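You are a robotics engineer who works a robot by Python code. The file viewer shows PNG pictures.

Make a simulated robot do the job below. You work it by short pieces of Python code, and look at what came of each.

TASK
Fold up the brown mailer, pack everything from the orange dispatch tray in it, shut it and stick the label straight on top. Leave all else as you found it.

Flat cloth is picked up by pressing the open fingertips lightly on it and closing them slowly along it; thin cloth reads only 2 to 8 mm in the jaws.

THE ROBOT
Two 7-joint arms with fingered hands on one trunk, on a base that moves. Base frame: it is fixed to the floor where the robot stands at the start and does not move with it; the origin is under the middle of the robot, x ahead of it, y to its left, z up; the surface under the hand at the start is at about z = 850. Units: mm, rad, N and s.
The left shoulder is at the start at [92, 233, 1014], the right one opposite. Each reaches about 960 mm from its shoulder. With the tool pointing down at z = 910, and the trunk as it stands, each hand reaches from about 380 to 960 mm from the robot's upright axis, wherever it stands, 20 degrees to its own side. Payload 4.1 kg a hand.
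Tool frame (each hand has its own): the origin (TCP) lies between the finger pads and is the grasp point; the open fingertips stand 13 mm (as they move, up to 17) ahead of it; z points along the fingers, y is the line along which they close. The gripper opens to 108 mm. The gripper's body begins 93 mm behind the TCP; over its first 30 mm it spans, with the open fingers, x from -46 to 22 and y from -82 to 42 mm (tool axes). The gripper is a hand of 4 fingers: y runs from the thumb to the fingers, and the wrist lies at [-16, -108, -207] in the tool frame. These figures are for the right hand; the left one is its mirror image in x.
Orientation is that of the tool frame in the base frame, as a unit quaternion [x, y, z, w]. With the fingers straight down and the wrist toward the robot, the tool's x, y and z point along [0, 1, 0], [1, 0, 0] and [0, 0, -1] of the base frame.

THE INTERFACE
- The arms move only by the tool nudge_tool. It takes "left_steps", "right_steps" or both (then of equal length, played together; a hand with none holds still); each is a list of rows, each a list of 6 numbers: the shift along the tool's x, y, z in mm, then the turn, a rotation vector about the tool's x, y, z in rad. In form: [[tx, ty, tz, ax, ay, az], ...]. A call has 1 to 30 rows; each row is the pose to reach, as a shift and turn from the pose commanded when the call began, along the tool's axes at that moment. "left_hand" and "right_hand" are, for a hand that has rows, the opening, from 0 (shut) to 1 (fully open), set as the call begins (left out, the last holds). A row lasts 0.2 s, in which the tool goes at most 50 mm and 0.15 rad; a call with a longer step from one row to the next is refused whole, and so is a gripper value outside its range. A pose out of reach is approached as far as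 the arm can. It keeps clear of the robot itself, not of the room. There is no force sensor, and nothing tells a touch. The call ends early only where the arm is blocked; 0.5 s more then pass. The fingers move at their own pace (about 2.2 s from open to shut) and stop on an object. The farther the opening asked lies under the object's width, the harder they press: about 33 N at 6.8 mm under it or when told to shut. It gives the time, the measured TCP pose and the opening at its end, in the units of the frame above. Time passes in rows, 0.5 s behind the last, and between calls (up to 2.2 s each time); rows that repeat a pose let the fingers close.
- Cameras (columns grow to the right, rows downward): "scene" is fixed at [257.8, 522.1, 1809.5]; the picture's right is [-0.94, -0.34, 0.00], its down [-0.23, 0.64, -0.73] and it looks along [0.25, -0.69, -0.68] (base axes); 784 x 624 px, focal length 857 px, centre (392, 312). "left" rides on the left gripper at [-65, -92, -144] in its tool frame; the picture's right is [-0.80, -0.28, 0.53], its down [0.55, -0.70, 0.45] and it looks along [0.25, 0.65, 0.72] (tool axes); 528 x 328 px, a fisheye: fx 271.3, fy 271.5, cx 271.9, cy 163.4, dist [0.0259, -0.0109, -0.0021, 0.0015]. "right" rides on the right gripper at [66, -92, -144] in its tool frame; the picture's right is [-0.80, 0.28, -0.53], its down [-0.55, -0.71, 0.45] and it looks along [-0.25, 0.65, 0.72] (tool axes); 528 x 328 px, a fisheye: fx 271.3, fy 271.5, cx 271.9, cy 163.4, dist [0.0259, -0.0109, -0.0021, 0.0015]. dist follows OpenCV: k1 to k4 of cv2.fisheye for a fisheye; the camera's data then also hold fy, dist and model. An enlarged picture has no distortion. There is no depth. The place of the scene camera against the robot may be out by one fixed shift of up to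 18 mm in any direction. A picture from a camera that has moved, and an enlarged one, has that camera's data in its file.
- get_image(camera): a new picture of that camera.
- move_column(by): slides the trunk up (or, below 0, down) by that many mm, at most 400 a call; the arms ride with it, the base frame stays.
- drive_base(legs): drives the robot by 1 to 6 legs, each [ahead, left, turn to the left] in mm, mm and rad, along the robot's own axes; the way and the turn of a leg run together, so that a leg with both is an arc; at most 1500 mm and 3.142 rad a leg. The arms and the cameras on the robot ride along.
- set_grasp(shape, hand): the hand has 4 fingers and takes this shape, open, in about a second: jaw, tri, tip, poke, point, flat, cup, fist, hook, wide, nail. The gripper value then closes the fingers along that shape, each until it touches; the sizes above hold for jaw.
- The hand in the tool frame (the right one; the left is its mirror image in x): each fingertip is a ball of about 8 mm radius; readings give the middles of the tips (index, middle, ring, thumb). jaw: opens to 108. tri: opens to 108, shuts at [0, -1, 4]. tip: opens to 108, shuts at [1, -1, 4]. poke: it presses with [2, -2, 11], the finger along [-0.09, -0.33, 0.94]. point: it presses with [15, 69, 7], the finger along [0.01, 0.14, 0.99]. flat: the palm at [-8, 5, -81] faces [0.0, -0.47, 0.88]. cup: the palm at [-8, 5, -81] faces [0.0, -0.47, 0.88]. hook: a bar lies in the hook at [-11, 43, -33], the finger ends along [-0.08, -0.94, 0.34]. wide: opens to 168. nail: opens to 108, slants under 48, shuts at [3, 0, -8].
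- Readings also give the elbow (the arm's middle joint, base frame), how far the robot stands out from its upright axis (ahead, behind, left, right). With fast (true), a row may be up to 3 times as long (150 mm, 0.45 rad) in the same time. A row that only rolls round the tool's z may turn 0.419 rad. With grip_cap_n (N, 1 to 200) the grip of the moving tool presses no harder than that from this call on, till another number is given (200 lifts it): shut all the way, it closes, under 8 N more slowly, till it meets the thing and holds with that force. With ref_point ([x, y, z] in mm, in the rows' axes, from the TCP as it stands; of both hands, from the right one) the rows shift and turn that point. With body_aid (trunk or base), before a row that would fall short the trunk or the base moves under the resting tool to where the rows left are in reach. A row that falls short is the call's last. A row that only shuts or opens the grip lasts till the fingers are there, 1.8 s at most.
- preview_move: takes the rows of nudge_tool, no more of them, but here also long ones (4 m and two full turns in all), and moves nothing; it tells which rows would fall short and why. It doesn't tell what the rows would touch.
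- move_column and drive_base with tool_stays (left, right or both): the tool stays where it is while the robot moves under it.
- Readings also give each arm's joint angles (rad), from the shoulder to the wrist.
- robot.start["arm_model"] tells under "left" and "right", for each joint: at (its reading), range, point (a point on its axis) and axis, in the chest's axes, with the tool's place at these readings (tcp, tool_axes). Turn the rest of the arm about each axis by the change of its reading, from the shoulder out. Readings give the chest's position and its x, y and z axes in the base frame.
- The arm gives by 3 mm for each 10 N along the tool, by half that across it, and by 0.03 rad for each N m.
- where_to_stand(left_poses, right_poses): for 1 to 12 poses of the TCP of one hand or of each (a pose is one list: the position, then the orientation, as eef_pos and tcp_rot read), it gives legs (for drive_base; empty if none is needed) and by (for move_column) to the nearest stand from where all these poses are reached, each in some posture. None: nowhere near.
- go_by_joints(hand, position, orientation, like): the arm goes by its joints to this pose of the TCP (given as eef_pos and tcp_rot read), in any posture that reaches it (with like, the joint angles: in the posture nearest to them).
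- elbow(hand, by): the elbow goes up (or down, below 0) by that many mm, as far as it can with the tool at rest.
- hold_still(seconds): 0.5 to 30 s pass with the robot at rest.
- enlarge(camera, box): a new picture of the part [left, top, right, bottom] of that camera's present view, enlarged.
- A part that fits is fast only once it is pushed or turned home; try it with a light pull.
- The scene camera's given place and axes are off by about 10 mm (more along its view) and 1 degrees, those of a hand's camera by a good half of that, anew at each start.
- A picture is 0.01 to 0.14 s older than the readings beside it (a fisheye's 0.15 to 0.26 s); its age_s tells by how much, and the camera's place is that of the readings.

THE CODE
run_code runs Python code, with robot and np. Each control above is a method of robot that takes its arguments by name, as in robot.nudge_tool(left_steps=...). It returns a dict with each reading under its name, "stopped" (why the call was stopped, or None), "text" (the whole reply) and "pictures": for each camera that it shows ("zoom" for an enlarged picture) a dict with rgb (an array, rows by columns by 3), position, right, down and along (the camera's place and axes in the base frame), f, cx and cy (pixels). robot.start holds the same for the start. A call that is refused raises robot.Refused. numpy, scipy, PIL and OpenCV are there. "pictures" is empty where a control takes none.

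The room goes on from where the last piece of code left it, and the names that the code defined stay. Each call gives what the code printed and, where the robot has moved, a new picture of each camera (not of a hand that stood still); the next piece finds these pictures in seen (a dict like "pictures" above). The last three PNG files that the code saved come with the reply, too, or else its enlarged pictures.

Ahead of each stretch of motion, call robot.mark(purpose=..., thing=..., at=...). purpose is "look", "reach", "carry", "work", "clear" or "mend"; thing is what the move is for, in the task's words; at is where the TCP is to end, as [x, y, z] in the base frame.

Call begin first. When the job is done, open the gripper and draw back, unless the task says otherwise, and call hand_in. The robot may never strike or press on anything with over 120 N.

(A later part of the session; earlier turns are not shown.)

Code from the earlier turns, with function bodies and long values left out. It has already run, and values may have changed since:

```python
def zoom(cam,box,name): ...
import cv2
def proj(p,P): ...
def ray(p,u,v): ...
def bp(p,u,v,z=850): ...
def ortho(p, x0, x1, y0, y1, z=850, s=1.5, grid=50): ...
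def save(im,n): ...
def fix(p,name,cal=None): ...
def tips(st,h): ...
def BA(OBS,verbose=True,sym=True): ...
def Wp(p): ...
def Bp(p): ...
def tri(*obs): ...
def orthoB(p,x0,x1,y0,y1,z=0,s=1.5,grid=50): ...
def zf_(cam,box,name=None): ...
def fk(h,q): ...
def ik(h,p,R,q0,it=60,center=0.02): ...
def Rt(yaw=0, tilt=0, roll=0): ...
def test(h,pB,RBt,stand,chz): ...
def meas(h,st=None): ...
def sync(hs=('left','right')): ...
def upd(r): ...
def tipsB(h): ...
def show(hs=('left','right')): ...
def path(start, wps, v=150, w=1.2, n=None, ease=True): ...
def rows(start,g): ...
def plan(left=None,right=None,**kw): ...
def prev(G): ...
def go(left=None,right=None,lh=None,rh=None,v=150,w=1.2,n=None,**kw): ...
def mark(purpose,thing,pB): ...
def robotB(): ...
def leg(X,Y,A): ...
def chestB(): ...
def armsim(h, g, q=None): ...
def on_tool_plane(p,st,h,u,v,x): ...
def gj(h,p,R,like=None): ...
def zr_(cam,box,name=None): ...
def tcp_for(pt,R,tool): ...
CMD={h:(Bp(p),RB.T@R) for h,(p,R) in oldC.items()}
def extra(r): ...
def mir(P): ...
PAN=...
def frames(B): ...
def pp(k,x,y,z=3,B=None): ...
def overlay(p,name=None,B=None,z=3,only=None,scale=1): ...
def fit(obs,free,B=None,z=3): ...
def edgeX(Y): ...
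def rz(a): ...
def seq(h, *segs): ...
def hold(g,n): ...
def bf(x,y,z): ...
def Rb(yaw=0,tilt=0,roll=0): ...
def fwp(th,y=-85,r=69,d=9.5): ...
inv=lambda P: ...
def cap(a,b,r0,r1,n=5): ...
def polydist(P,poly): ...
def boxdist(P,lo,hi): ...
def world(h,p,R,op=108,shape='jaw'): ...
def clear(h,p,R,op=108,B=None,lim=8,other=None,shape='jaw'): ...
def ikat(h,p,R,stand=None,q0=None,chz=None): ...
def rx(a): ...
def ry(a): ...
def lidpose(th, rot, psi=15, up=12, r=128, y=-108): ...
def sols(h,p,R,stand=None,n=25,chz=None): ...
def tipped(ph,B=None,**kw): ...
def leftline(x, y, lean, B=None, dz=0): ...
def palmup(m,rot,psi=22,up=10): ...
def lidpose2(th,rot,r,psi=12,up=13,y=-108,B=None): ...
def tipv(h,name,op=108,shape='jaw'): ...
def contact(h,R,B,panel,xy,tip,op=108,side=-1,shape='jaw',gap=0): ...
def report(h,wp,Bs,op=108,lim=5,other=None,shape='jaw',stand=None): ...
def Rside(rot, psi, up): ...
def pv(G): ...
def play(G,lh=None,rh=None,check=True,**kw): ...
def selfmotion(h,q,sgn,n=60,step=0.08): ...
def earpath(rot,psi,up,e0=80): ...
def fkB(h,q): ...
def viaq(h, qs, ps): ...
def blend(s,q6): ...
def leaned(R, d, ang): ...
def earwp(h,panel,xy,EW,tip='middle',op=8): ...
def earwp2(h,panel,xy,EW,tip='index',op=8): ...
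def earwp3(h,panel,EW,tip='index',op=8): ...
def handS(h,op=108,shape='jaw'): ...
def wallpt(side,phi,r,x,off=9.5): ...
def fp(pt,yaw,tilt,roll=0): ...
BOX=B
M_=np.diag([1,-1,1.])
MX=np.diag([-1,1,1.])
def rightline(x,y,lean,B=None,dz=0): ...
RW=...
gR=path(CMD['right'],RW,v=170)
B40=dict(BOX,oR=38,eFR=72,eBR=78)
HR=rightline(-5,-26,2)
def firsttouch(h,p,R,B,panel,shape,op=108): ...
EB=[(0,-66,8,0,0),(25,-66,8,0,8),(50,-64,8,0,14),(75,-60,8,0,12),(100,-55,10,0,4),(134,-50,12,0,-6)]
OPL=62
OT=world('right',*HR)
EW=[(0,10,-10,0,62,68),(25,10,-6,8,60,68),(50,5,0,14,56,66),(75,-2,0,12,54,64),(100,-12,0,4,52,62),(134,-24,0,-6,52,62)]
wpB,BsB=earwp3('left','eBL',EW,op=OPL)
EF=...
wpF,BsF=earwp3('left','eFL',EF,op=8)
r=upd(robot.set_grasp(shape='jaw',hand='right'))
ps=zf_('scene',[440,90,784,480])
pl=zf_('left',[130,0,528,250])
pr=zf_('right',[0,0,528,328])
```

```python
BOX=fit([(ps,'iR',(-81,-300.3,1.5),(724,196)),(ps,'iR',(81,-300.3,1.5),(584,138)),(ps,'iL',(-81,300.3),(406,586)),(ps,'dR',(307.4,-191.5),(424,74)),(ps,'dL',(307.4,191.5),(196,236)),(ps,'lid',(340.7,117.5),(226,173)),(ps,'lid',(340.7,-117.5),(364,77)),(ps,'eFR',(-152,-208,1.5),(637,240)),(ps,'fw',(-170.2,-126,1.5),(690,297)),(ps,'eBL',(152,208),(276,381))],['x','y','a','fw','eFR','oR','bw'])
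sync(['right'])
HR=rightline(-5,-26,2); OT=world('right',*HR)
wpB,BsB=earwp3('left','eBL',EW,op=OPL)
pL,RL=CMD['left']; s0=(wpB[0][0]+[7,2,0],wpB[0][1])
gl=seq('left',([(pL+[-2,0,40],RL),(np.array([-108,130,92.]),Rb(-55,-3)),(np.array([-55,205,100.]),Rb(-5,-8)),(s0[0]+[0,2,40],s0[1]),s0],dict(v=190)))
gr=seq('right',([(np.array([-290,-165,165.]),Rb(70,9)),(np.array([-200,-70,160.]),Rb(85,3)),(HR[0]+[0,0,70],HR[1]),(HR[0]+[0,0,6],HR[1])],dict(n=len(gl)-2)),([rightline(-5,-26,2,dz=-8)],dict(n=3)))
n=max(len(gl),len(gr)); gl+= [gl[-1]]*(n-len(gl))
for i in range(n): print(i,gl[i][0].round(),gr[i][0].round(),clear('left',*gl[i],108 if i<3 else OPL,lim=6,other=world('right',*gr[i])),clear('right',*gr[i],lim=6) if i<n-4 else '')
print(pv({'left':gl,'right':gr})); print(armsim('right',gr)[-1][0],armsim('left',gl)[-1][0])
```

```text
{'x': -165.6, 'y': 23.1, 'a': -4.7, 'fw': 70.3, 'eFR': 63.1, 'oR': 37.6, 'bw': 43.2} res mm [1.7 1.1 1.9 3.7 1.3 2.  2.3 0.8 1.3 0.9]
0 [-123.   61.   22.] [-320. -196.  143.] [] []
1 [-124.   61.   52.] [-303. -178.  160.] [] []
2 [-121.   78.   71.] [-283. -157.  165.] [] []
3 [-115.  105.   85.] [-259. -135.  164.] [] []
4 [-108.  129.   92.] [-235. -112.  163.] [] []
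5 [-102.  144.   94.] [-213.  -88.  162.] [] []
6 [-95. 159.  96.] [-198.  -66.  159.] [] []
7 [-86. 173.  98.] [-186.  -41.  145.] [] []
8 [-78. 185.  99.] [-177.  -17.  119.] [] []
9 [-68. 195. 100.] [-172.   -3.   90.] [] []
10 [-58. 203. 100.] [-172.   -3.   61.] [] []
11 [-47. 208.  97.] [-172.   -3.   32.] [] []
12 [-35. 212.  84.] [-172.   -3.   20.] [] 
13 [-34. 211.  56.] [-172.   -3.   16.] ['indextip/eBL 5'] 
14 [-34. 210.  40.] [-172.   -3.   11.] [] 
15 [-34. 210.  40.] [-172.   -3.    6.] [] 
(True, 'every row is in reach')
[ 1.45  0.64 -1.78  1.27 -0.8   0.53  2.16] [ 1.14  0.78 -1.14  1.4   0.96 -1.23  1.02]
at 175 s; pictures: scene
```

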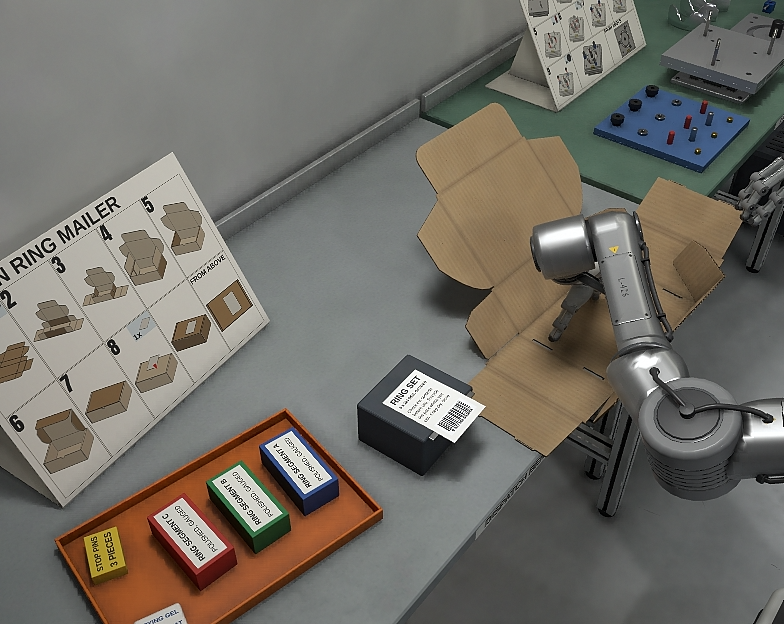

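```python
mark('reach','brown mailer: back left ear, right hand holds the floor panel',gl[-1][0])
play({'left':gl,'right':gr},lh=OPL/108,rh=1.0); show()
print([inv(t).round(1) for t in tipsB('left')],[inv(t).round(1) for t in tipsB('right')])
pl=zf_('left',[100,0,450,260]); overlay(pl,'l.png',only=['eBL','dL','bw','oL','base']); pr=zf_('right',[0,0,400,328]); overlay(pr,'c.png',only=['eBL','eFL','fw','dL','bw','oL','base'])
```

```text
left t 179.6 tcp [-31.17 210.9   45.9 ] dev [2.78 0.85 5.99] rotdev [-0.32 -0.19 -0.28] open 62.7 
   q [ 1.09  0.75 -0.99  1.4   0.91 -1.31  0.96] elbow [-398.  400.  248.] 
   tips [[6.4, 205.0, 35.6], [4.1, 223.9, 36.2], [4.6, 241.2, 39.9], [-69.6, 210.9, 49.3]] 
   tool tips [[-9.1, 38.1, 3.9], [9.9, 37.4, 3.3], [27.1, 38.7, -0.8], [3.4, -38.3, 3.2]]
right t 179.6 tcp [-168.91    0.17   12.9 ] dev [2.79 3.02 6.52] rotdev [ 0.58 -0.67  0.09] open 105.3 
   q [ 1.46  0.65 -1.77  1.28 -0.83  0.53  2.18] elbow [-382. -360.  340.] 
   tips [[-163.7, 61.4, 10.5], [-147.1, 57.6, 11.0], [-128.5, 56.0, 16.0], [-174.1, -62.5, 9.0]] 
   tool tips [[8.1, 60.8, 4.1], [-8.9, 60.6, 4.4], [-27.6, 63.2, 0.2], [-8.1, -62.4, 2.1]]
[array([156.6, 195.3,  35.6]), array([152.8, 213.9,  36.2]), array([151.8, 231.2,  39.9]), array([ 80.4, 195. ,  49.3])] [array([-1.2, 38.3, 10.5]), array([15.6, 35.8, 11. ]), array([34.3, 35.8, 16. ]), array([ -1.6, -86. ,   9. ])]
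at 180 s; pictures: scene, right, left, l.png, c.png
```

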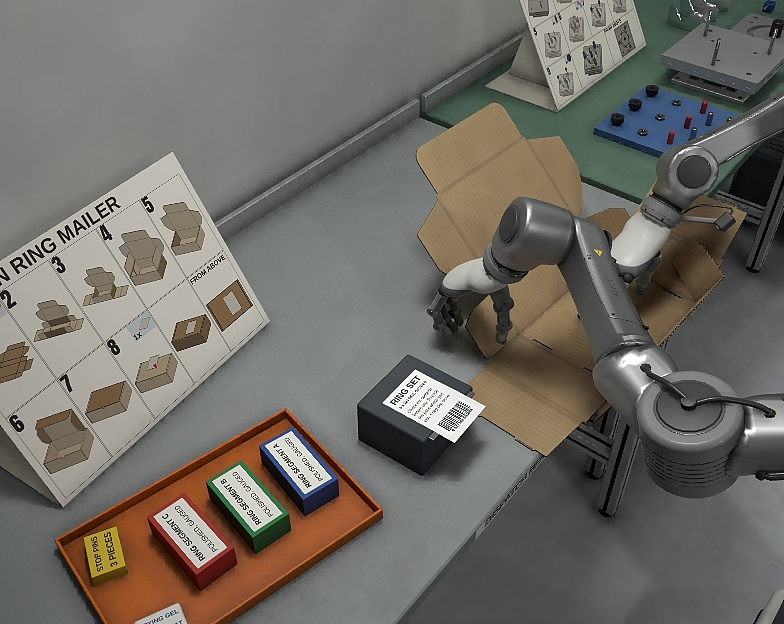

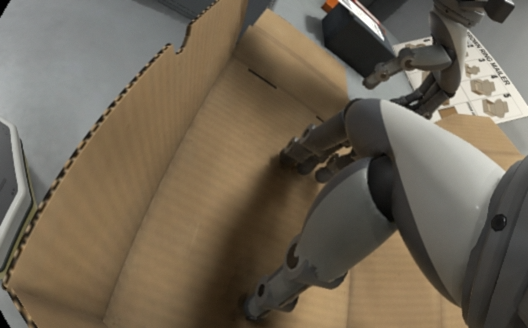

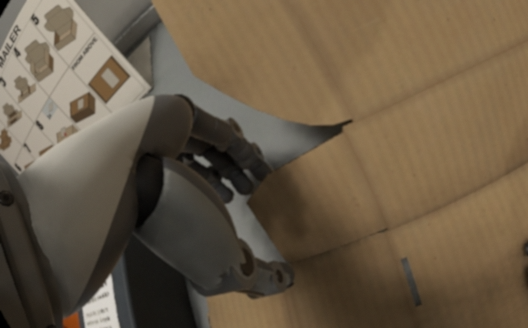

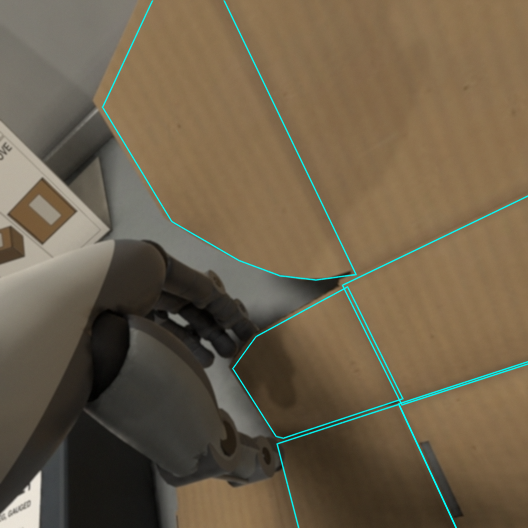

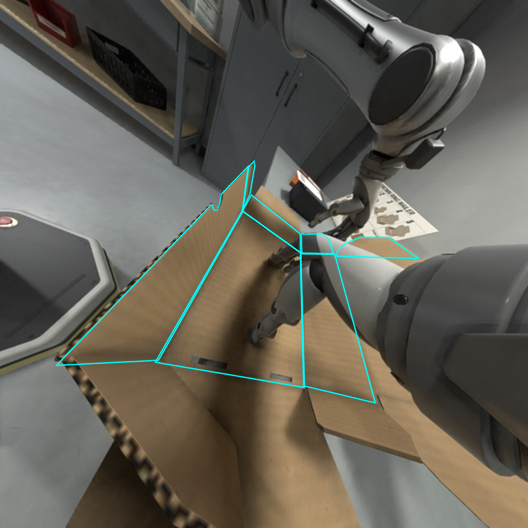

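```python
sync(['left'])
pR,RR=CMD['right']
gl=path(CMD['left'],[(wpB[0][0]+[1,0,0],wpB[0][1])]+wpB[1:],v=85)
mark('work','brown mailer: fold the back left ear in',gl[-1][0])
play({'left':gl,'right':[(pR+[0,0,-2],RR)]}); show()
pl=zf_('left',[100,0,450,260]); overlay(pl,'l.png',BsB[-1],only=['eBL','dL','bw','oL','base']); ps=zf_('scene',[440,160,700,440]); overlay(ps,'s.png',BsB[-1])
```

```text
left t 182.9 tcp [-89.13 129.31  76.6 ] dev [ 0.12  0.46 -1.11] rotdev [-0.1  -0.23  0.21] open 63.2 
   q [ 1.04  0.86 -1.02  1.75  0.94 -1.08  0.66] elbow [-413.  441.  253.] 
   tips [[-60.0, 103.1, 72.9], [-51.5, 120.2, 73.5], [-42.2, 134.7, 77.6], [-121.2, 150.5, 73.2]] 
   tool tips [[-9.1, 38.1, 3.9], [9.9, 37.4, 3.3], [27.1, 38.7, -0.8], [3.4, -38.3, 3.2]]
right t 182.9 tcp [-169.1    -0.21   12.8 ] dev [2.59 2.65 8.42] rotdev [ 0.59 -0.78  0.09] open 102.8 
   q [ 1.45  0.65 -1.76  1.28 -0.82  0.53  2.18] elbow [-380. -361.  340.] 
   tips [[-163.9, 61.0, 10.5], [-146.6, 58.6, 11.1], [-128.7, 55.6, 16.0], [-174.3, -62.3, 9.0]] 
   tool tips [[8.1, 60.8, 4.1], [-9.3, 62.1, 4.3], [-27.6, 63.2, 0.2], [-8.0, -61.9, 2.0]]
at 183 s; pictures: scene, left, l.png, s.png
```

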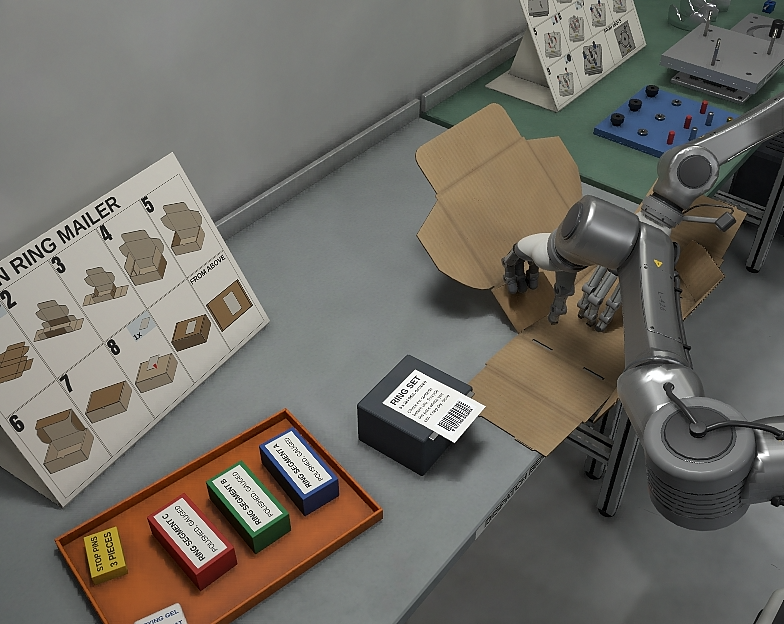

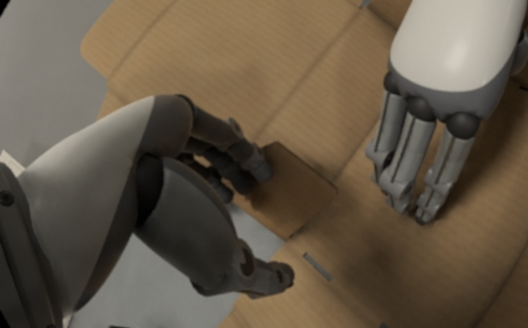

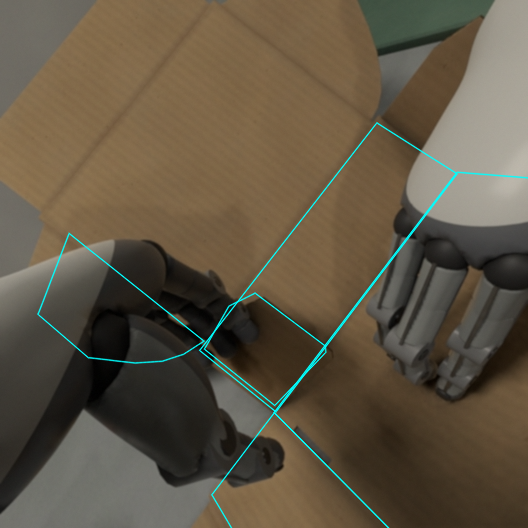

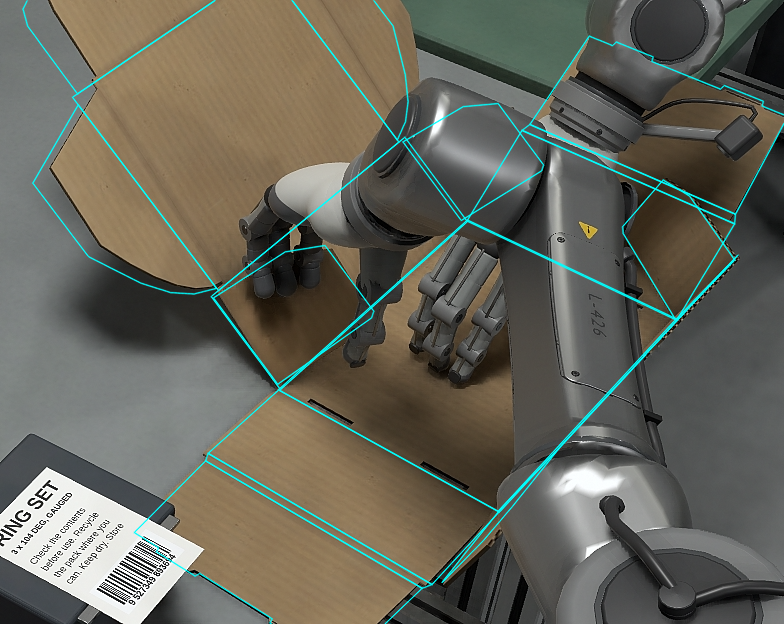

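```python
BOX.update(eBL=72,bw=43)
wpF,BsF=earwp3('left','eFL',EF,op=8)
IL8=tipv('left','index',8)
def ip(x,y,z,yaw,tilt): R=Rb(yaw,tilt); return tcp_for(bf(x,y,z),R,IL8),R
a1=(wpF[0][0]+[-16,0,3],wpF[0][1])
g1=path(CMD['left'],[(CMD['left'][0]+[-18,48,8],Rb(-16,4)),ip(0,205,75,-6,16),ip(-95,238,48,4,32),ip(-134,222,34,10,41),a1],v=170)
g2=path(g1[-1],wpF,v=80)
OT=world('right',*meas('right'))
for i,((p,R),s) in enumerate(zip(g1+g2,armsim('left',g1+g2))):
    if i<len(g1) or i%3==0: print(i,p.round(),s[0].round(1),round(s[1]),clear('left',p,R,max(8,62-10*(i+1)),lim=7,other=OT) if i<len(g1) else '')
print(pv({'left':g1+g2}))
```

```text
0 [-93. 141.  81.] [ 1.   0.9 -1.   1.8  0.9 -1.1  0.7] 0 ['ring/eBL -5', 'ringtip/eBL -7']
1 [-105.  173.   86.] [ 1.   1.  -1.   1.9  0.8 -1.1  0.8] 0 ['index/eBL 2', 'indextip/eBL 0', 'middle/eBL -4', 'middletip/eBL 0']
2 [-125.  204.   84.] [ 0.9  1.  -1.   2.   0.7 -1.1  1. ] 0 []
3 [-151.  232.   78.] [ 0.7  1.1 -0.9  2.1  0.4 -1.   1.1] 0 []
4 [-180.  252.   70.] [ 0.5  1.1 -0.9  2.2  0.2 -1.   1.2] 0 []
5 [-214.  269.   59.] [ 0.4  1.1 -0.8  2.2 -0.1 -1.   1.4] 0 []
6 [-248.  277.   47.] [ 0.2  1.1 -0.8  2.3 -0.3 -1.1  1.4] 0 []
7 [-286.  270.   34.] [ 0.1  1.  -0.8  2.3 -0.6 -1.1  1.5] 0 []
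8 [-292.  248.   27.] [ 0.   0.9 -0.8  2.3 -0.8 -1.2  1.5] 0 []
9 [-290.  233.   26.] [ 0.1  0.8 -0.8  2.2 -0.8 -1.2  1.5] 0 []
12 [-251.  232.   29.] [ 0.1  0.9 -0.8  2.2 -0.7 -0.9  1.5] 0 
15 [-207.  211.   44.] [ 0.3  1.1 -0.8  2.1 -0.4 -0.5  1.4] 0 
18 [-196.  165.   64.] [ 1.   1.3 -1.4  2.1  0.2 -0.3  1.2] 0 
21 [-211.  130.   68.] [ 1.4  1.2 -1.8  2.1  0.7 -0.3  0.9] 0 
(True, 'every row is in reach')
at 183 s; pictures: scene
```

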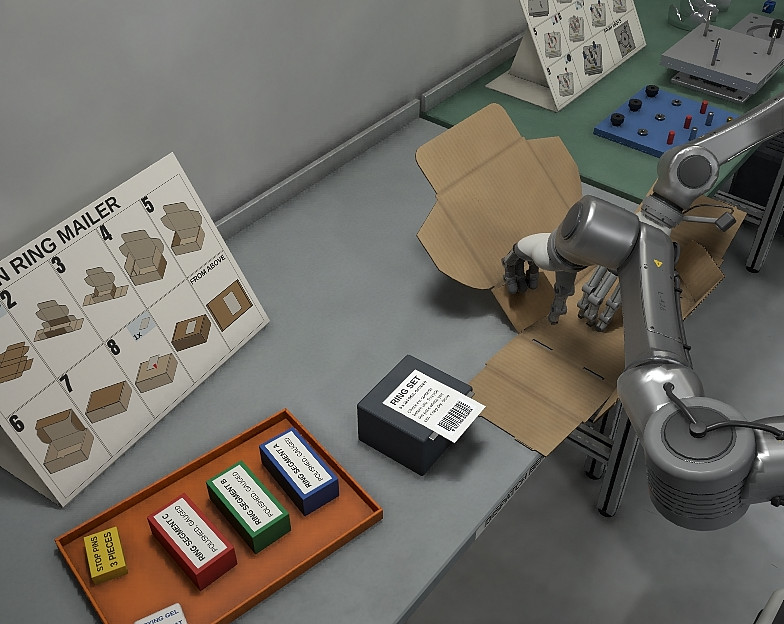

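```python
mark('reach','brown mailer: front left ear',g1[-1][0]); play({'left':g1},lh=0.075); show(['left'])
sync(['left'])
g2=path(CMD['left'],wpF[:3],v=75)
mark('work','brown mailer: fold the front left ear in',wpF[-1][0]); play({'left':g2}); show()
pl=zf_('left',[50,0,450,280]); overlay(pl,'l.png',BsF[2],only=['eBL','eFL','fw','oL','base']); pr=zf_('right',[130,0,400,180]); overlay(pr,'c.png',BsF[2],only=['eBL','eFL','fw','oL','base'])
```

```text
left t 185.4 tcp [-288.83  232.36   24.8 ] dev [ 1.52 -0.28 -1.33] rotdev [-0.19 -0.22  0.07] open 8.1 
   q [ 0.03  0.81 -0.81  2.24 -0.8  -1.16  1.45] elbow [-703.  496.   59.] 
   tips [[-277.2, 224.3, 29.9], [-277.6, 243.2, 30.5], [-282.6, 260.2, 32.8], [-295.4, 231.9, 13.8]] 
   tool tips [[-9.1, 11.4, 3.5], [9.7, 12.9, 4.0], [27.1, 12.0, -0.1], [0.2, -12.3, 3.7]]
left t 187.5 tcp [-209.94  212.24   41.8 ] dev [-1.3  -0.74 -0.89] rotdev [-0.28  0.07 -0.01] open 8.4 
   q [ 0.28  1.1  -0.81  2.06 -0.45 -0.48  1.5 ] elbow [-631.  560.  160.] 
   tips [[-203.3, 199.3, 45.9], [-194.4, 215.8, 46.6], [-190.1, 233.0, 49.1], [-217.3, 215.9, 31.4]] 
   tool tips [[-9.0, 11.5, 3.8], [9.7, 12.9, 4.0], [27.1, 12.0, -0.1], [0.3, -12.9, 3.1]]
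right t 187.5 tcp [-168.97    0.36   12.7 ] dev [2.73 3.22 8.32] rotdev [ 0.47 -0.67  0.08] open 102.8 
   q [ 1.45  0.64 -1.76  1.28 -0.82  0.53  2.17] elbow [-381. -362.  337.] 
   tips [[-163.8, 61.6, 10.2], [-146.5, 59.1, 10.8], [-128.6, 56.2, 15.7], [-174.2, -61.8, 9.1]] 
   tool tips [[8.1, 60.8, 4.1], [-9.3, 62.1, 4.3], [-27.6, 63.2, 0.2], [-8.0, -61.9, 2.0]]
at 188 s; pictures: scene, left, l.png, c.png
```

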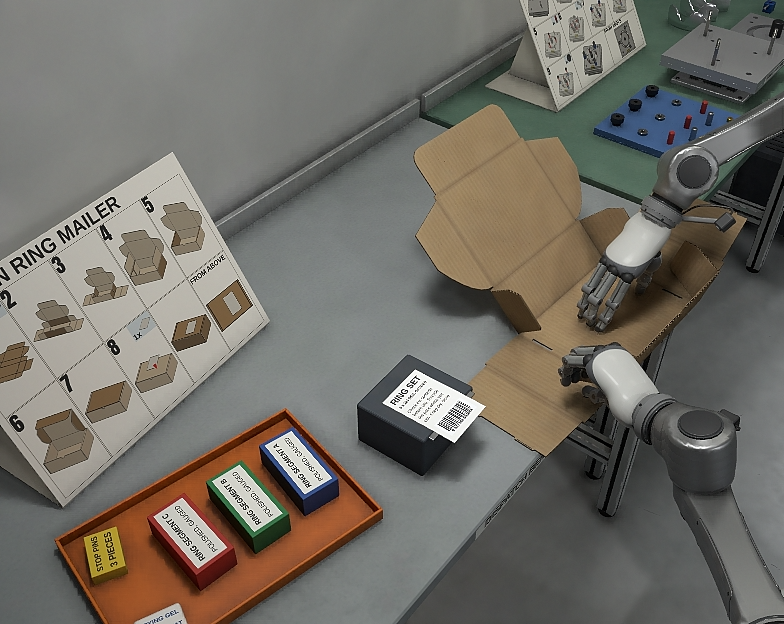

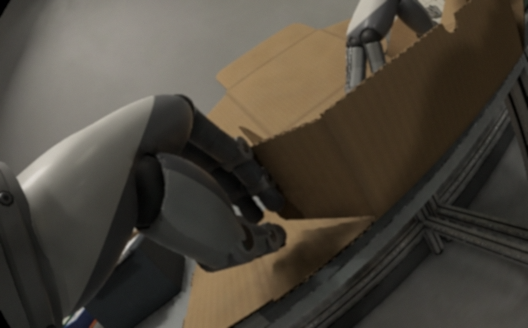

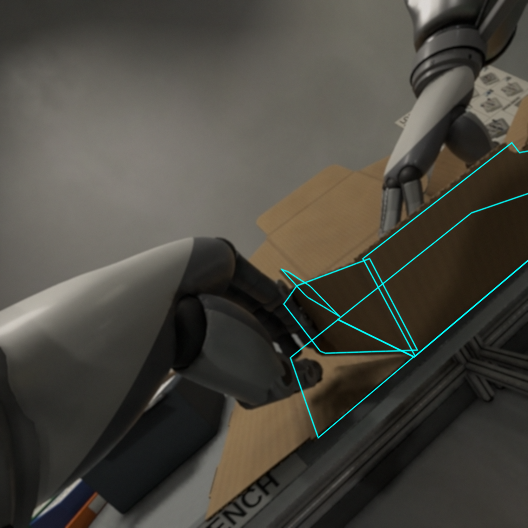

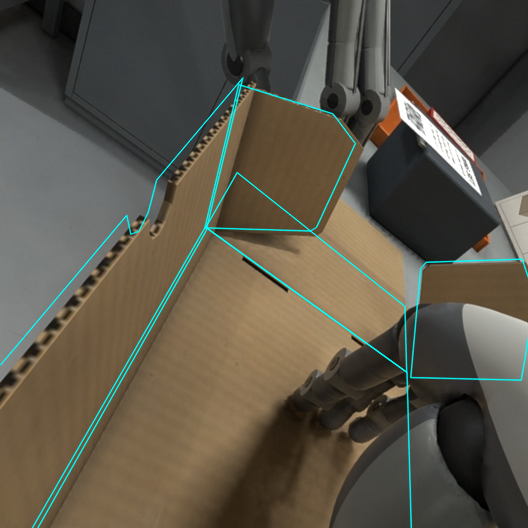

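```python
EF2=[(78,-32,28,4,38,68),(103,-42,18,2,42,68),(134,-48,8,0,45,68)]
wpF2,BsF2=earwp3('left','eFL',EF2,op=8)
play({'left':path(CMD['left'],wpF2,v=80)}); show()
pr=zf_('right',[130,0,400,180]); overlay(pr,'c.png',BsF2[-1],only=['eBL','eFL','fw','oL','base']); ps=zf_('scene',[440,160,760,470]); overlay(ps,'s.png',BsF2[-1])
```

```text
left t 190.1 tcp [-211.03  124.87   65.2 ] dev [-1.25 -0.56  0.24] rotdev [ 0.13 -0.07 -0.21] open 8.3 
   q [ 1.54  1.19 -1.98  2.08  0.53 -0.27  1.11] elbow [-450.  494.  418.] 
   tips [[-210.3, 110.6, 63.1], [-195.3, 120.1, 63.0], [-182.3, 131.8, 67.0], [-218.2, 134.9, 60.3]] 
   tool tips [[-8.0, 11.4, 3.7], [9.7, 12.9, 4.0], [27.1, 12.0, -0.1], [0.3, -12.9, 3.1]]
right t 190.1 tcp [-168.97    0.04   13.1 ] dev [2.72 2.9  8.72] rotdev [ 0.81 -0.66  0.09] open 103.1 
   q [ 1.46  0.65 -1.76  1.28 -0.82  0.53  2.18] elbow [-380. -362.  338.] 
   tips [[-163.8, 61.3, 11.0], [-145.6, 59.2, 10.7], [-128.6, 55.9, 16.4], [-175.6, -61.7, 9.4]] 
   tool tips [[8.1, 60.8, 4.1], [-10.1, 62.6, 5.2], [-27.6, 63.2, 0.2], [-6.6, -61.8, 1.6]]
at 190 s; pictures: scene, left, c.png, s.png
```

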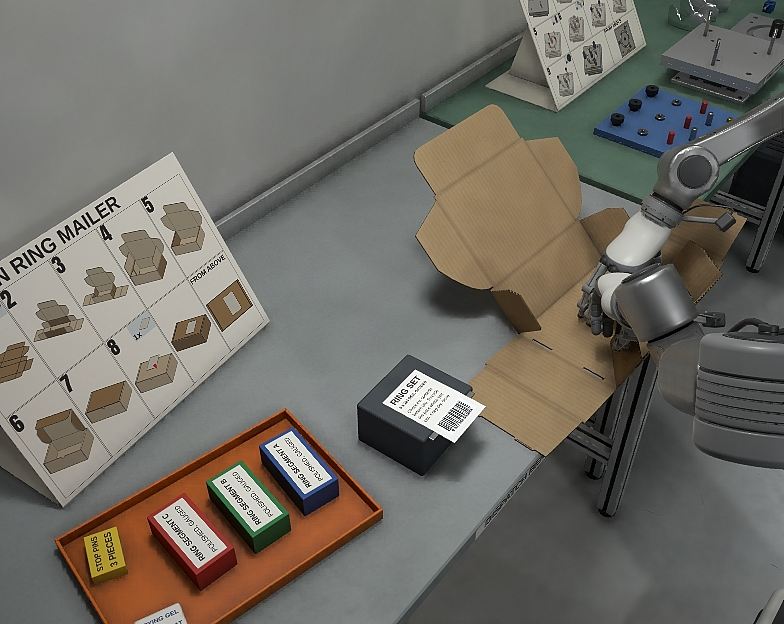

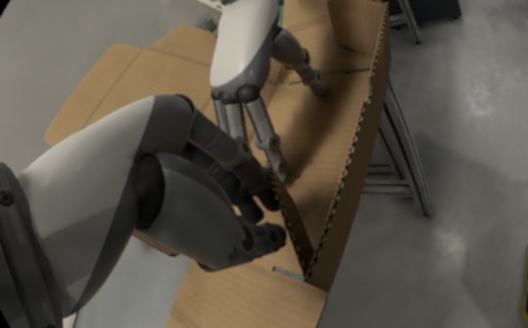

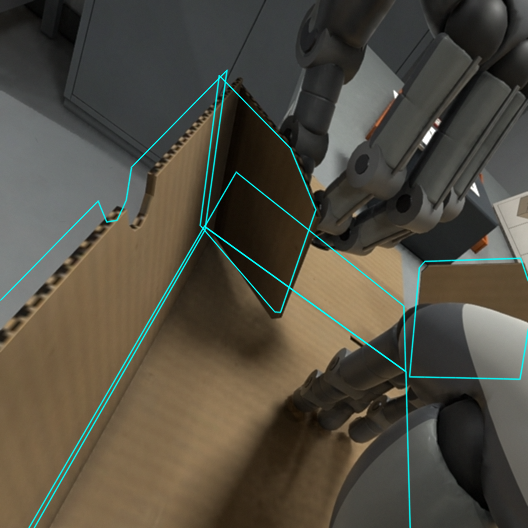

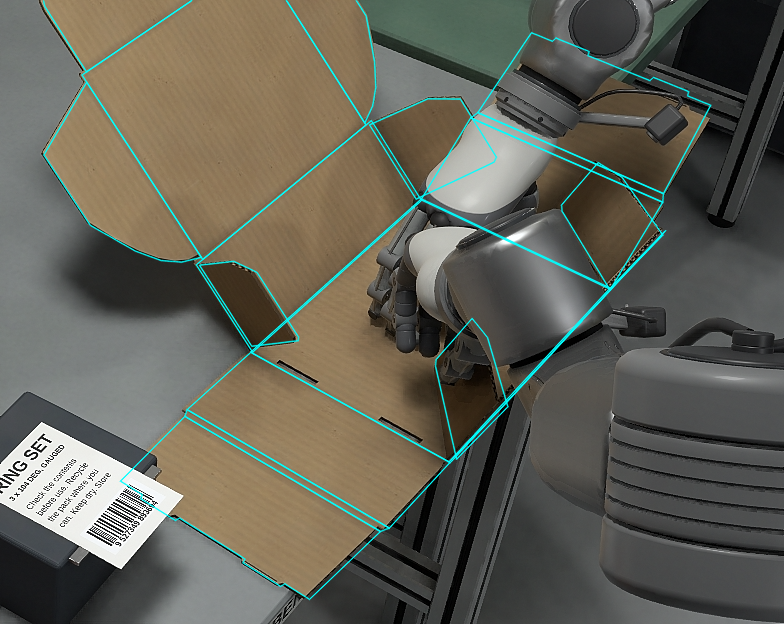

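```python
BOX.update(eFL=70,fw=74)
IFL=np.array([-12.9,103.3,-26.1])
def fpl(pt,yaw,tilt,roll=0): R=Rb(yaw,tilt,roll); return tcp_for(pt,R,IFL),R
P1=fpl(bf(-114,200,34),4,33)
g1=path(CMD['left'],[ip(-40,150,66,-34,14),ip(-62,196,58,-18,22),ip(-140,205,25,-4,29),P1],v=170)
A2=[fpl(bf(-114,186,-10),12,36),fpl(bf(-100,182,-18),12,36),fpl(bf(-80,181,-16),12,36)]
g2=path(g1[-1],A2,v=120)
LW=[(0,54,-80,12),(21,57,-77,6),(45,64,-48,-8),(70,66,-28,-18),(92,66,-15,-25)]
Lf=[fpl(wallpt(1,ph,r_,x),yw,36) for ph,r_,x,yw in LW]
g3=path(g2[-1],Lf,v=75)
OT=world('right',*meas('right'))
for i,((p,R),s) in enumerate(zip(g1+g2+g3,armsim('left',g1+g2+g3))):
    if i<len(g1): c=clear('left',p,R,8,lim=7,other=OT)
    elif i<len(g1)+len(g2): c=clear('left',p,R,shape='flat',lim=7,other=OT)
    else: c=[x for x in clear('left',p,R,shape='flat',lim=7,other=OT) if x.split('/')[1][:2] not in('oL','sL','iL')]
    m=p+R@tipv('left','middle',108,'flat')
    print(i,p.round(),s[0].round(1),round(s[1]),c,('mid gap to table edge %.0f z %.0f'%(-220+0.036*m[1]-m[0]-8,m[2]) if i>=len(g1) else ''))
print(pv({'left':g1+g2+g3}))
```

```text
0 [-205.  139.   66.] [ 1.5  1.2 -1.9  2.1  0.5 -0.3  1.1] 0 ['thumb/eFL -7'] 
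1 [-198.  172.   67.] [ 1.3  1.3 -1.8  2.1  0.4 -0.4  1.2] 0 ['index/eFL 6', 'indextip/eFL 5', 'middle/eFL 1', 'middletip/eFL -5', 'ringtip/eFL 2', 'thumb/eFL 7', 'thumbtip/eFL 0'] 
2 [-198.  201.   67.] [ 1.1  1.3 -1.6  2.1  0.3 -0.4  1.3] 0 ['index/eFL -1', 'indextip/eFL 3'] 
3 [-207.  225.   63.] [ 0.9  1.4 -1.4  2.2  0.1 -0.5  1.4] 0 [] 
4 [-223.  238.   56.] [ 0.7  1.4 -1.3  2.2 -0.1 -0.7  1.6] 0 [] 
5 [-257.  246.   44.] [ 0.6  1.4 -1.2  2.3 -0.3 -0.8  1.7] 0 [] 
6 [-294.  249.   26.] [ 0.4  1.3 -1.2  2.3 -0.5 -1.   1.8] 0 [] 
7 [-316.  249.    2.] [ 0.3  1.3 -1.2  2.3 -0.6 -1.1  1.8] 0 [] 
8 [-331.  247.  -31.] [ 0.2  1.2 -1.2  2.3 -0.7 -1.2  1.8] 0 [] 
9 [-335.  246.  -44.] [ 0.2  1.1 -1.2  2.2 -0.8 -1.2  1.8] 0 [] 
10 [-335.  238.  -61.] [ 0.2  1.  -1.2  2.2 -0.8 -1.2  1.8] 0 [] mid gap to table edge 33 z 20
11 [-334.  225.  -87.] [ 0.1  0.9 -1.2  2.1 -0.9 -1.3  1.8] 0 [] mid gap to table edge 35 z -3
12 [-315.  216. -100.] [ 0.1  0.8 -1.1  2.  -0.9 -1.3  1.8] 0 ['middletip/table 7'] mid gap to table edge 17 z -16
13 [-300.  214.  -98.] [ 0.1  0.8 -1.1  2.  -0.9 -1.2  1.7] 0 ['indextip/table 1', 'middle/oL 5', 'middle/sL 6', 'middle/table 4', 'middletip/oL 6', 'middletip/sL 6', 'middletip/table -8', 'ringtip/table 6'] mid gap to table edge 2 z -14
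14 [-300.  214.  -92.] [ 0.1  0.8 -1.1  2.  -0.9 -1.2  1.7] 0 ['indextip/table 1', 'middle/table 4', 'middletip/table -8', 'ringtip/table 6'] mid gap to table edge 2 z -8
15 [-298.  220.  -76.] [ 0.1  0.9 -1.   2.  -0.8 -1.1  1.7] 0 ['indextip/table 1', 'middle/table 4', 'middletip/table 0', 'ringtip/table 3'] mid gap to table edge -1 z 8
16 [-292.  227.  -63.] [ 0.1  0.9 -1.   2.1 -0.8 -1.   1.7] 0 [] mid gap to table edge -9 z 22
17 [-277.  231.  -52.] [ 0.1  1.  -1.   2.1 -0.8 -0.9  1.7] 0 [] mid gap to table edge -24 z 32
18 [-262.  233.  -41.] [ 0.2  1.1 -1.   2.  -0.8 -0.7  1.7] 0 [] mid gap to table edge -39 z 43
19 [-249.  229.  -29.] [ 0.2  1.1 -0.9  2.  -0.7 -0.6  1.7] 0 [] mid gap to table edge -52 z 55
20 [-236.  220.  -20.] [ 0.2  1.1 -0.9  2.  -0.7 -0.5  1.7] 0 ['index/eFL 2', 'indextip/eFL -5'] mid gap to table edge -63 z 64
21 [-226.  209.  -15.] [ 0.3  1.1 -0.9  1.9 -0.7 -0.4  1.7] 0 ['index/eFL -8', 'indextip/eFL 4'] mid gap to table edge -72 z 69
22 [-222.  203.  -14.] [ 0.3  1.1 -0.9  1.9 -0.7 -0.3  1.7] 0 ['index/eFL -7', 'middle/eFL 4', 'thumbtip/eFL 2'] mid gap to table edge -75 z 70
(True, 'every row is in reach')
at 190 s; pictures: scene
```

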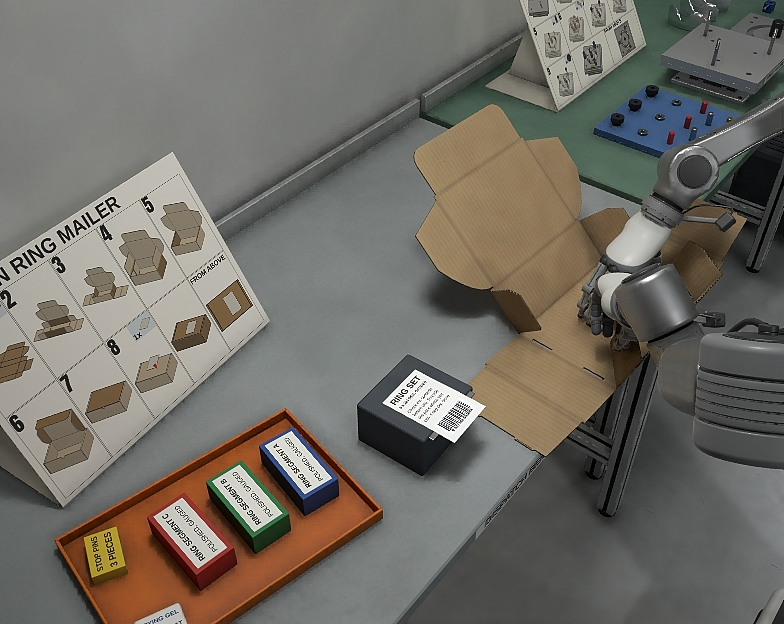

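```python
mark('reach','brown mailer: left side wall',g1[-1][0]); play({'left':g1}); show()
r=upd(robot.set_grasp(shape='flat',hand='left')); print(extra(r)); show()
pl=zf_('left',[50,0,450,280]); im=overlay(pl,None,only=['eBL','eFL','fw','oL','iL','base'])
for Y in range(100,330,10):
    u=proj(pl,Wp(np.array([[-220+0.036*Y,Y,0.]])))[0]; cv2.circle(im,(int(u[0]),int(u[1])),2,(255,0,0),-1)
save(im,'l.png'); ps=zf_('scene',[480,300,700,480]); im=overlay(ps,None)
for Y in range(100,450,10):
    u=proj(ps,Wp(np.array([[-220+0.036*Y,Y,0.]])))[0]; cv2.circle(im,(int(u[0]),int(u[1])),2,(255,0,0),-1)
save(im,'s.png')
```

```text
left t 192.6 tcp [-336.09  245.25  -44.8 ] dev [-0.89 -0.26 -0.65] rotdev [ 0.11 -0.19 -0.15] open 8.3 
   q [ 0.32  1.17 -1.37  2.23 -0.78 -1.24  1.92] elbow [-634.  566.  176.] 
   tips [[-324.6, 237.1, -41.7], [-323.0, 254.8, -41.1], [-325.7, 272.2, -38.1], [-345.2, 245.7, -54.5]] 
   tool tips [[-8.0, 11.4, 3.7], [9.7, 12.9, 4.0], [27.1, 12.0, -0.1], [0.3, -12.9, 3.1]]
right t 192.6 tcp [-168.9     0.48   12.9 ] dev [2.79 3.34 8.52] rotdev [ 0.7  -0.78 -0.02] open 103.0 
   q [ 1.45  0.64 -1.76  1.28 -0.82  0.53  2.18] elbow [-380. -359.  338.] 
   tips [[-163.6, 61.7, 10.7], [-145.4, 59.5, 10.4], [-128.4, 56.2, 16.2], [-174.0, -61.6, 10.0]] 
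   tool tips [[8.1, 60.8, 4.1], [-10.1, 62.6, 5.2], [-27.6, 63.2, 0.2], [-8.3, -61.8, 1.0]]
[]
left t 193.5 tcp [-335.9   245.31  -44.5 ] dev [-0.7  -0.2  -0.35] rotdev [ 0.04  0.03 -0.34] open 104.1 
   q [ 0.32  1.17 -1.37  2.23 -0.78 -1.24  1.92] elbow [-636.  568.  176.] 
   tips [[-264.8, 231.8, 27.5], [-253.2, 254.2, 27.8], [-262.5, 277.7, 25.5], [-309.4, 231.9, 5.5]] 
   tool tips [[-12.2, 99.0, -21.6], [10.4, 108.6, -15.7], [33.7, 99.2, -19.1], [-12.9, 49.6, -27.4]]
right t 193.5 tcp [-168.96    0.67   12.5 ] dev [2.73 3.53 8.12] rotdev [ 0.24 -0.68 -0.03] open 102.2 
   q [ 1.46  0.64 -1.77  1.27 -0.82  0.53  2.18] elbow [-380. -361.  341.] 
   tips [[-163.6, 61.9, 9.8], [-145.8, 59.2, 10.7], [-128.5, 56.4, 15.3], [-174.1, -61.4, 10.1]] 
   tool tips [[8.1, 60.8, 4.1], [-9.9, 62.1, 4.0], [-27.6, 63.2, 0.2], [-8.3, -61.8, 1.0]]
at 193 s; pictures: scene, left, l.png, s.png
```

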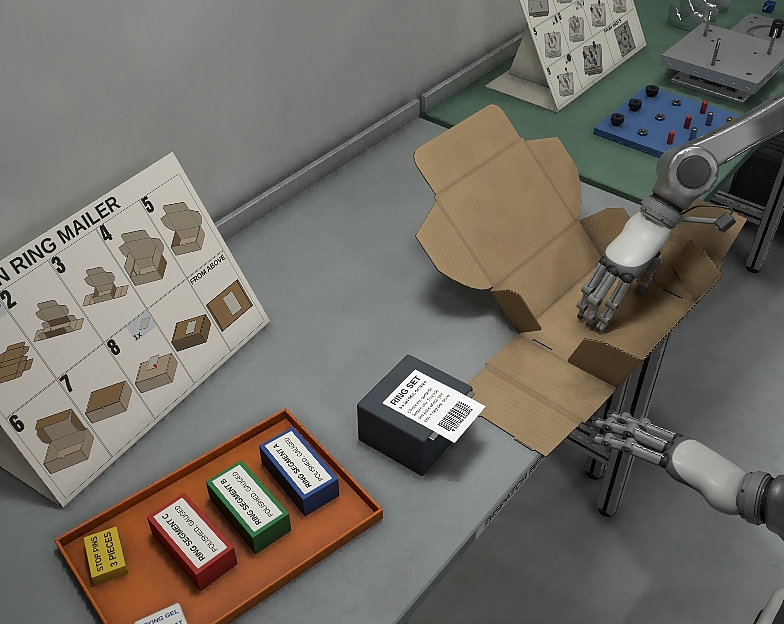

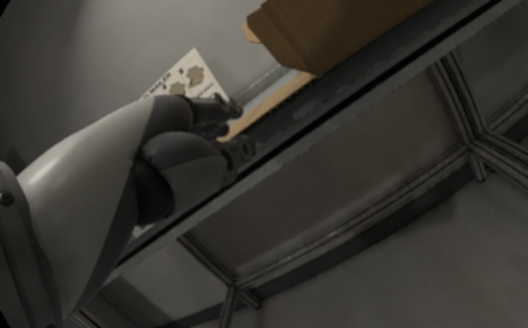

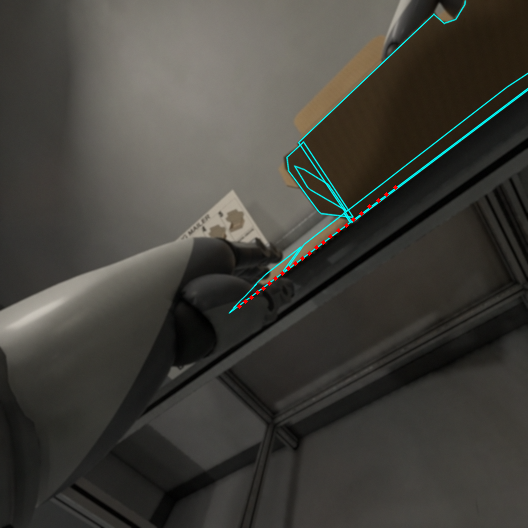

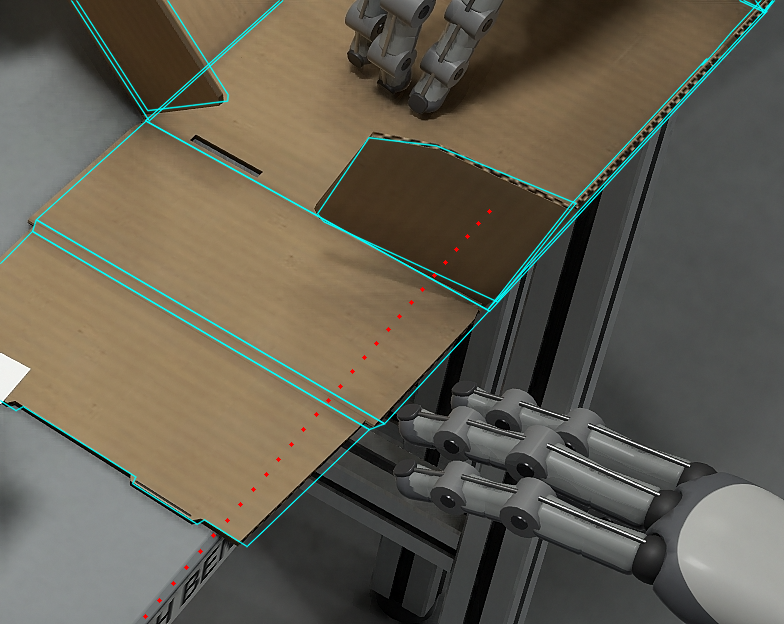

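```python
BOX['x']+=1.0
A2=[fpl(bf(-114,186,-10),14,36),fpl(bf(-100,182,-18),16,36),fpl(bf(-80.5,181,-16),16,36)]
g2=path(CMD['left'],A2,v=110); m=g2[-1][0]+g2[-1][1]@tipv('left','middle',108,'flat'); print('gap',-220+0.036*m[1]-m[0]-8)
pR,RR=CMD['right']
play({'left':g2,'right':[(pR+[0,0,-1.5],RR)]}); show()
T=tipsB('left'); print([inv(t).round(1) for t in T],[round(-220+0.036*t[1]-t[0]-8,1) for t in T])
ps=zf_('scene',[520,340,680,470],'s.png')
```

```text
gap 3.310488330254344
left t 194.9 tcp [-301.91  210.62  -96.7 ] dev [-2.37  1.28  1.13] rotdev [ 0.1   0.24 -0.1 ] open 0.4 
   q [ 0.34  0.85 -1.35  1.99 -0.77 -1.46  1.89] elbow [-609.  493.   84.] 
   tips [[-231.9, 211.2, -14.0], [-224.2, 237.9, -12.6], [-239.8, 257.5, -13.9], [-273.5, 201.4, -41.4]] 
   tool tips [[-12.9, 104.1, -26.9], [11.8, 115.3, -20.5], [34.1, 105.2, -26.1], [-14.4, 53.5, -29.7]]
right t 194.9 tcp [-169.18    0.71   12.8 ] dev [2.51 3.57 9.92] rotdev [ 0.48 -0.9  -0.03] open 103.0 
   q [ 1.45  0.64 -1.76  1.27 -0.82  0.52  2.18] elbow [-381. -358.  339.] 
   tips [[-163.8, 61.9, 10.3], [-146.0, 59.3, 11.3], [-128.7, 56.5, 16.0], [-174.3, -61.4, 10.1]] 
   tool tips [[8.1, 60.8, 4.1], [-9.9, 62.1, 4.0], [-27.6, 63.2, 0.2], [-8.3, -61.8, 1.0]]
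[array([-82.4, 181.9, -14. ]), array([-76.9, 209.2, -12.6]), array([-94. , 227.5, -13.9]), array([-123.1,  168.8,  -41.4])] [np.float64(11.6), np.float64(4.7), np.float64(21.0), np.float64(52.8)]
at 195 s; pictures: scene, left, s.png
```

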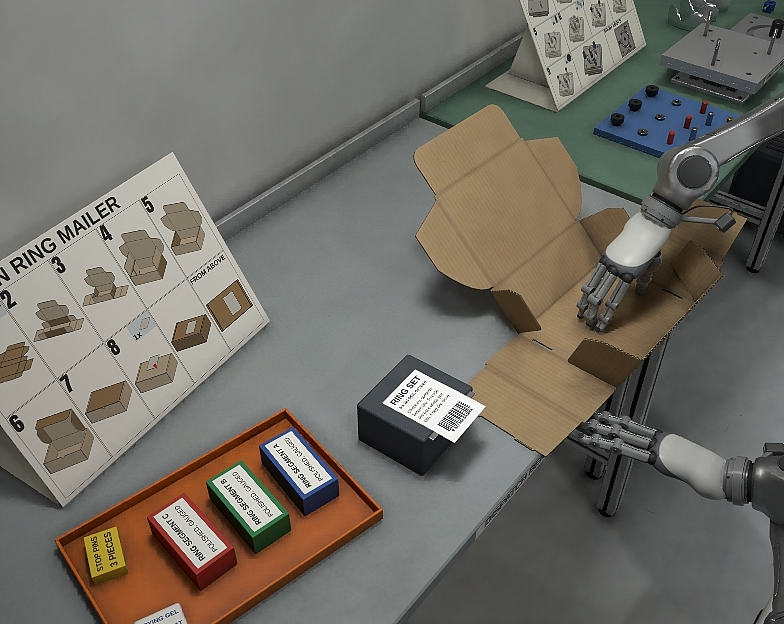

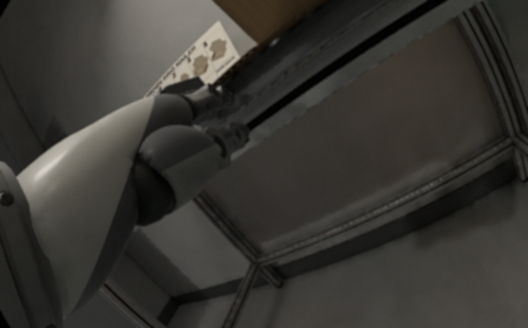

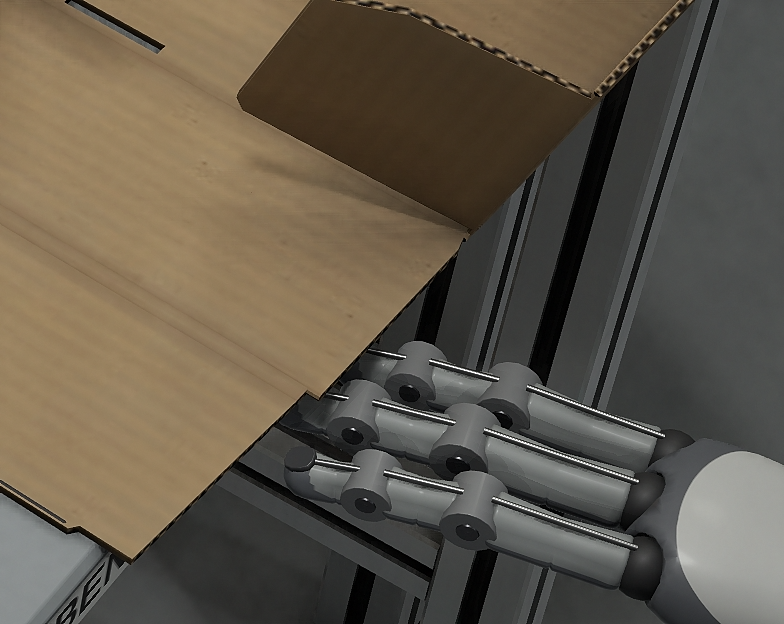

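```python
sync(['left']); IFL=np.array([-12.9,104.1,-26.9])
LW=[(0,55,-80.5,16),(22,57,-77,12),(45,64,-48,-6),(70,66,-28,-18),(93,66,-15,-25)]
Lf=[fpl(wallpt(1,ph,r_,x),yw,36) for ph,r_,x,yw in LW]
g3=path(CMD['left'],Lf,v=70)
print([(round(-220+0.036*m[1]-m[0]-8,1),round(m[2],1)) for m in [p+R@np.array([11.8,115.3,-20.5]) for p,R in g3[:5]]])
mark('work','brown mailer: fold the left side wall up',g3[-1][0]); play({'left':g3}); show()
print([inv(t).round(1) for t in tipsB('left')])
B=dict(BOX,oL=92,eFL=95,eBL=93)
ps=zf_('scene',[480,200,740,440]); overlay(ps,'s.png',B); pr=zf_('right',[130,0,400,180]); overlay(pr,'c.png',B,only=['eBL','eFL','fw','oL','iL','base'])
```

```text
[(np.float64(3.0), np.float64(-7.5)), (np.float64(-0.3), np.float64(6.9)), (np.float64(-5.8), np.float64(19.7)), (np.float64(-18.6), np.float64(29.0)), (np.float64(-33.4), np.float64(37.4))]
left t 197.4 tcp [-221.06  203.6   -16.4 ] dev [ 0.69  1.17 -1.36] rotdev [-0.64 -0.09  0.35] open 0.4 
   q [ 0.56  1.22 -1.25  1.87 -1.03 -0.46  2.25] elbow [-578.  566.  220.] 
   tips [[-166.7, 160.7, 68.2], [-147.3, 174.9, 68.6], [-143.7, 200.1, 66.7], [-205.6, 178.9, 39.4]] 
   tool tips [[-11.5, 105.2, -27.4], [10.3, 113.6, -22.0], [34.1, 105.2, -26.1], [-14.4, 53.6, -29.6]]
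right t 197.4 tcp [-166.96    2.98   14.7 ] dev [ 4.73  5.84 11.82] rotdev [ 0.03 -0.8  -0.65] open 102.4 
   q [ 1.46  0.64 -1.78  1.27 -0.83  0.52  2.19] elbow [-378. -356.  344.] 
   tips [[-161.0, 64.1, 11.8], [-145.0, 63.4, 13.9], [-125.9, 58.3, 17.4], [-174.2, -58.4, 12.8]] 
   tool tips [[8.1, 60.8, 4.1], [-7.7, 63.8, 2.8], [-27.6, 63.2, 0.2], [-6.7, -61.5, 0.7]]
[array([-13.3, 136.9,  68.2]), array([  4.9, 152.6,  68.6]), array([  6.5, 178.1,  66.7]), array([-53.5, 151.9,  39.4])]
at 197 s; pictures: scene, left, s.png, c.png
```

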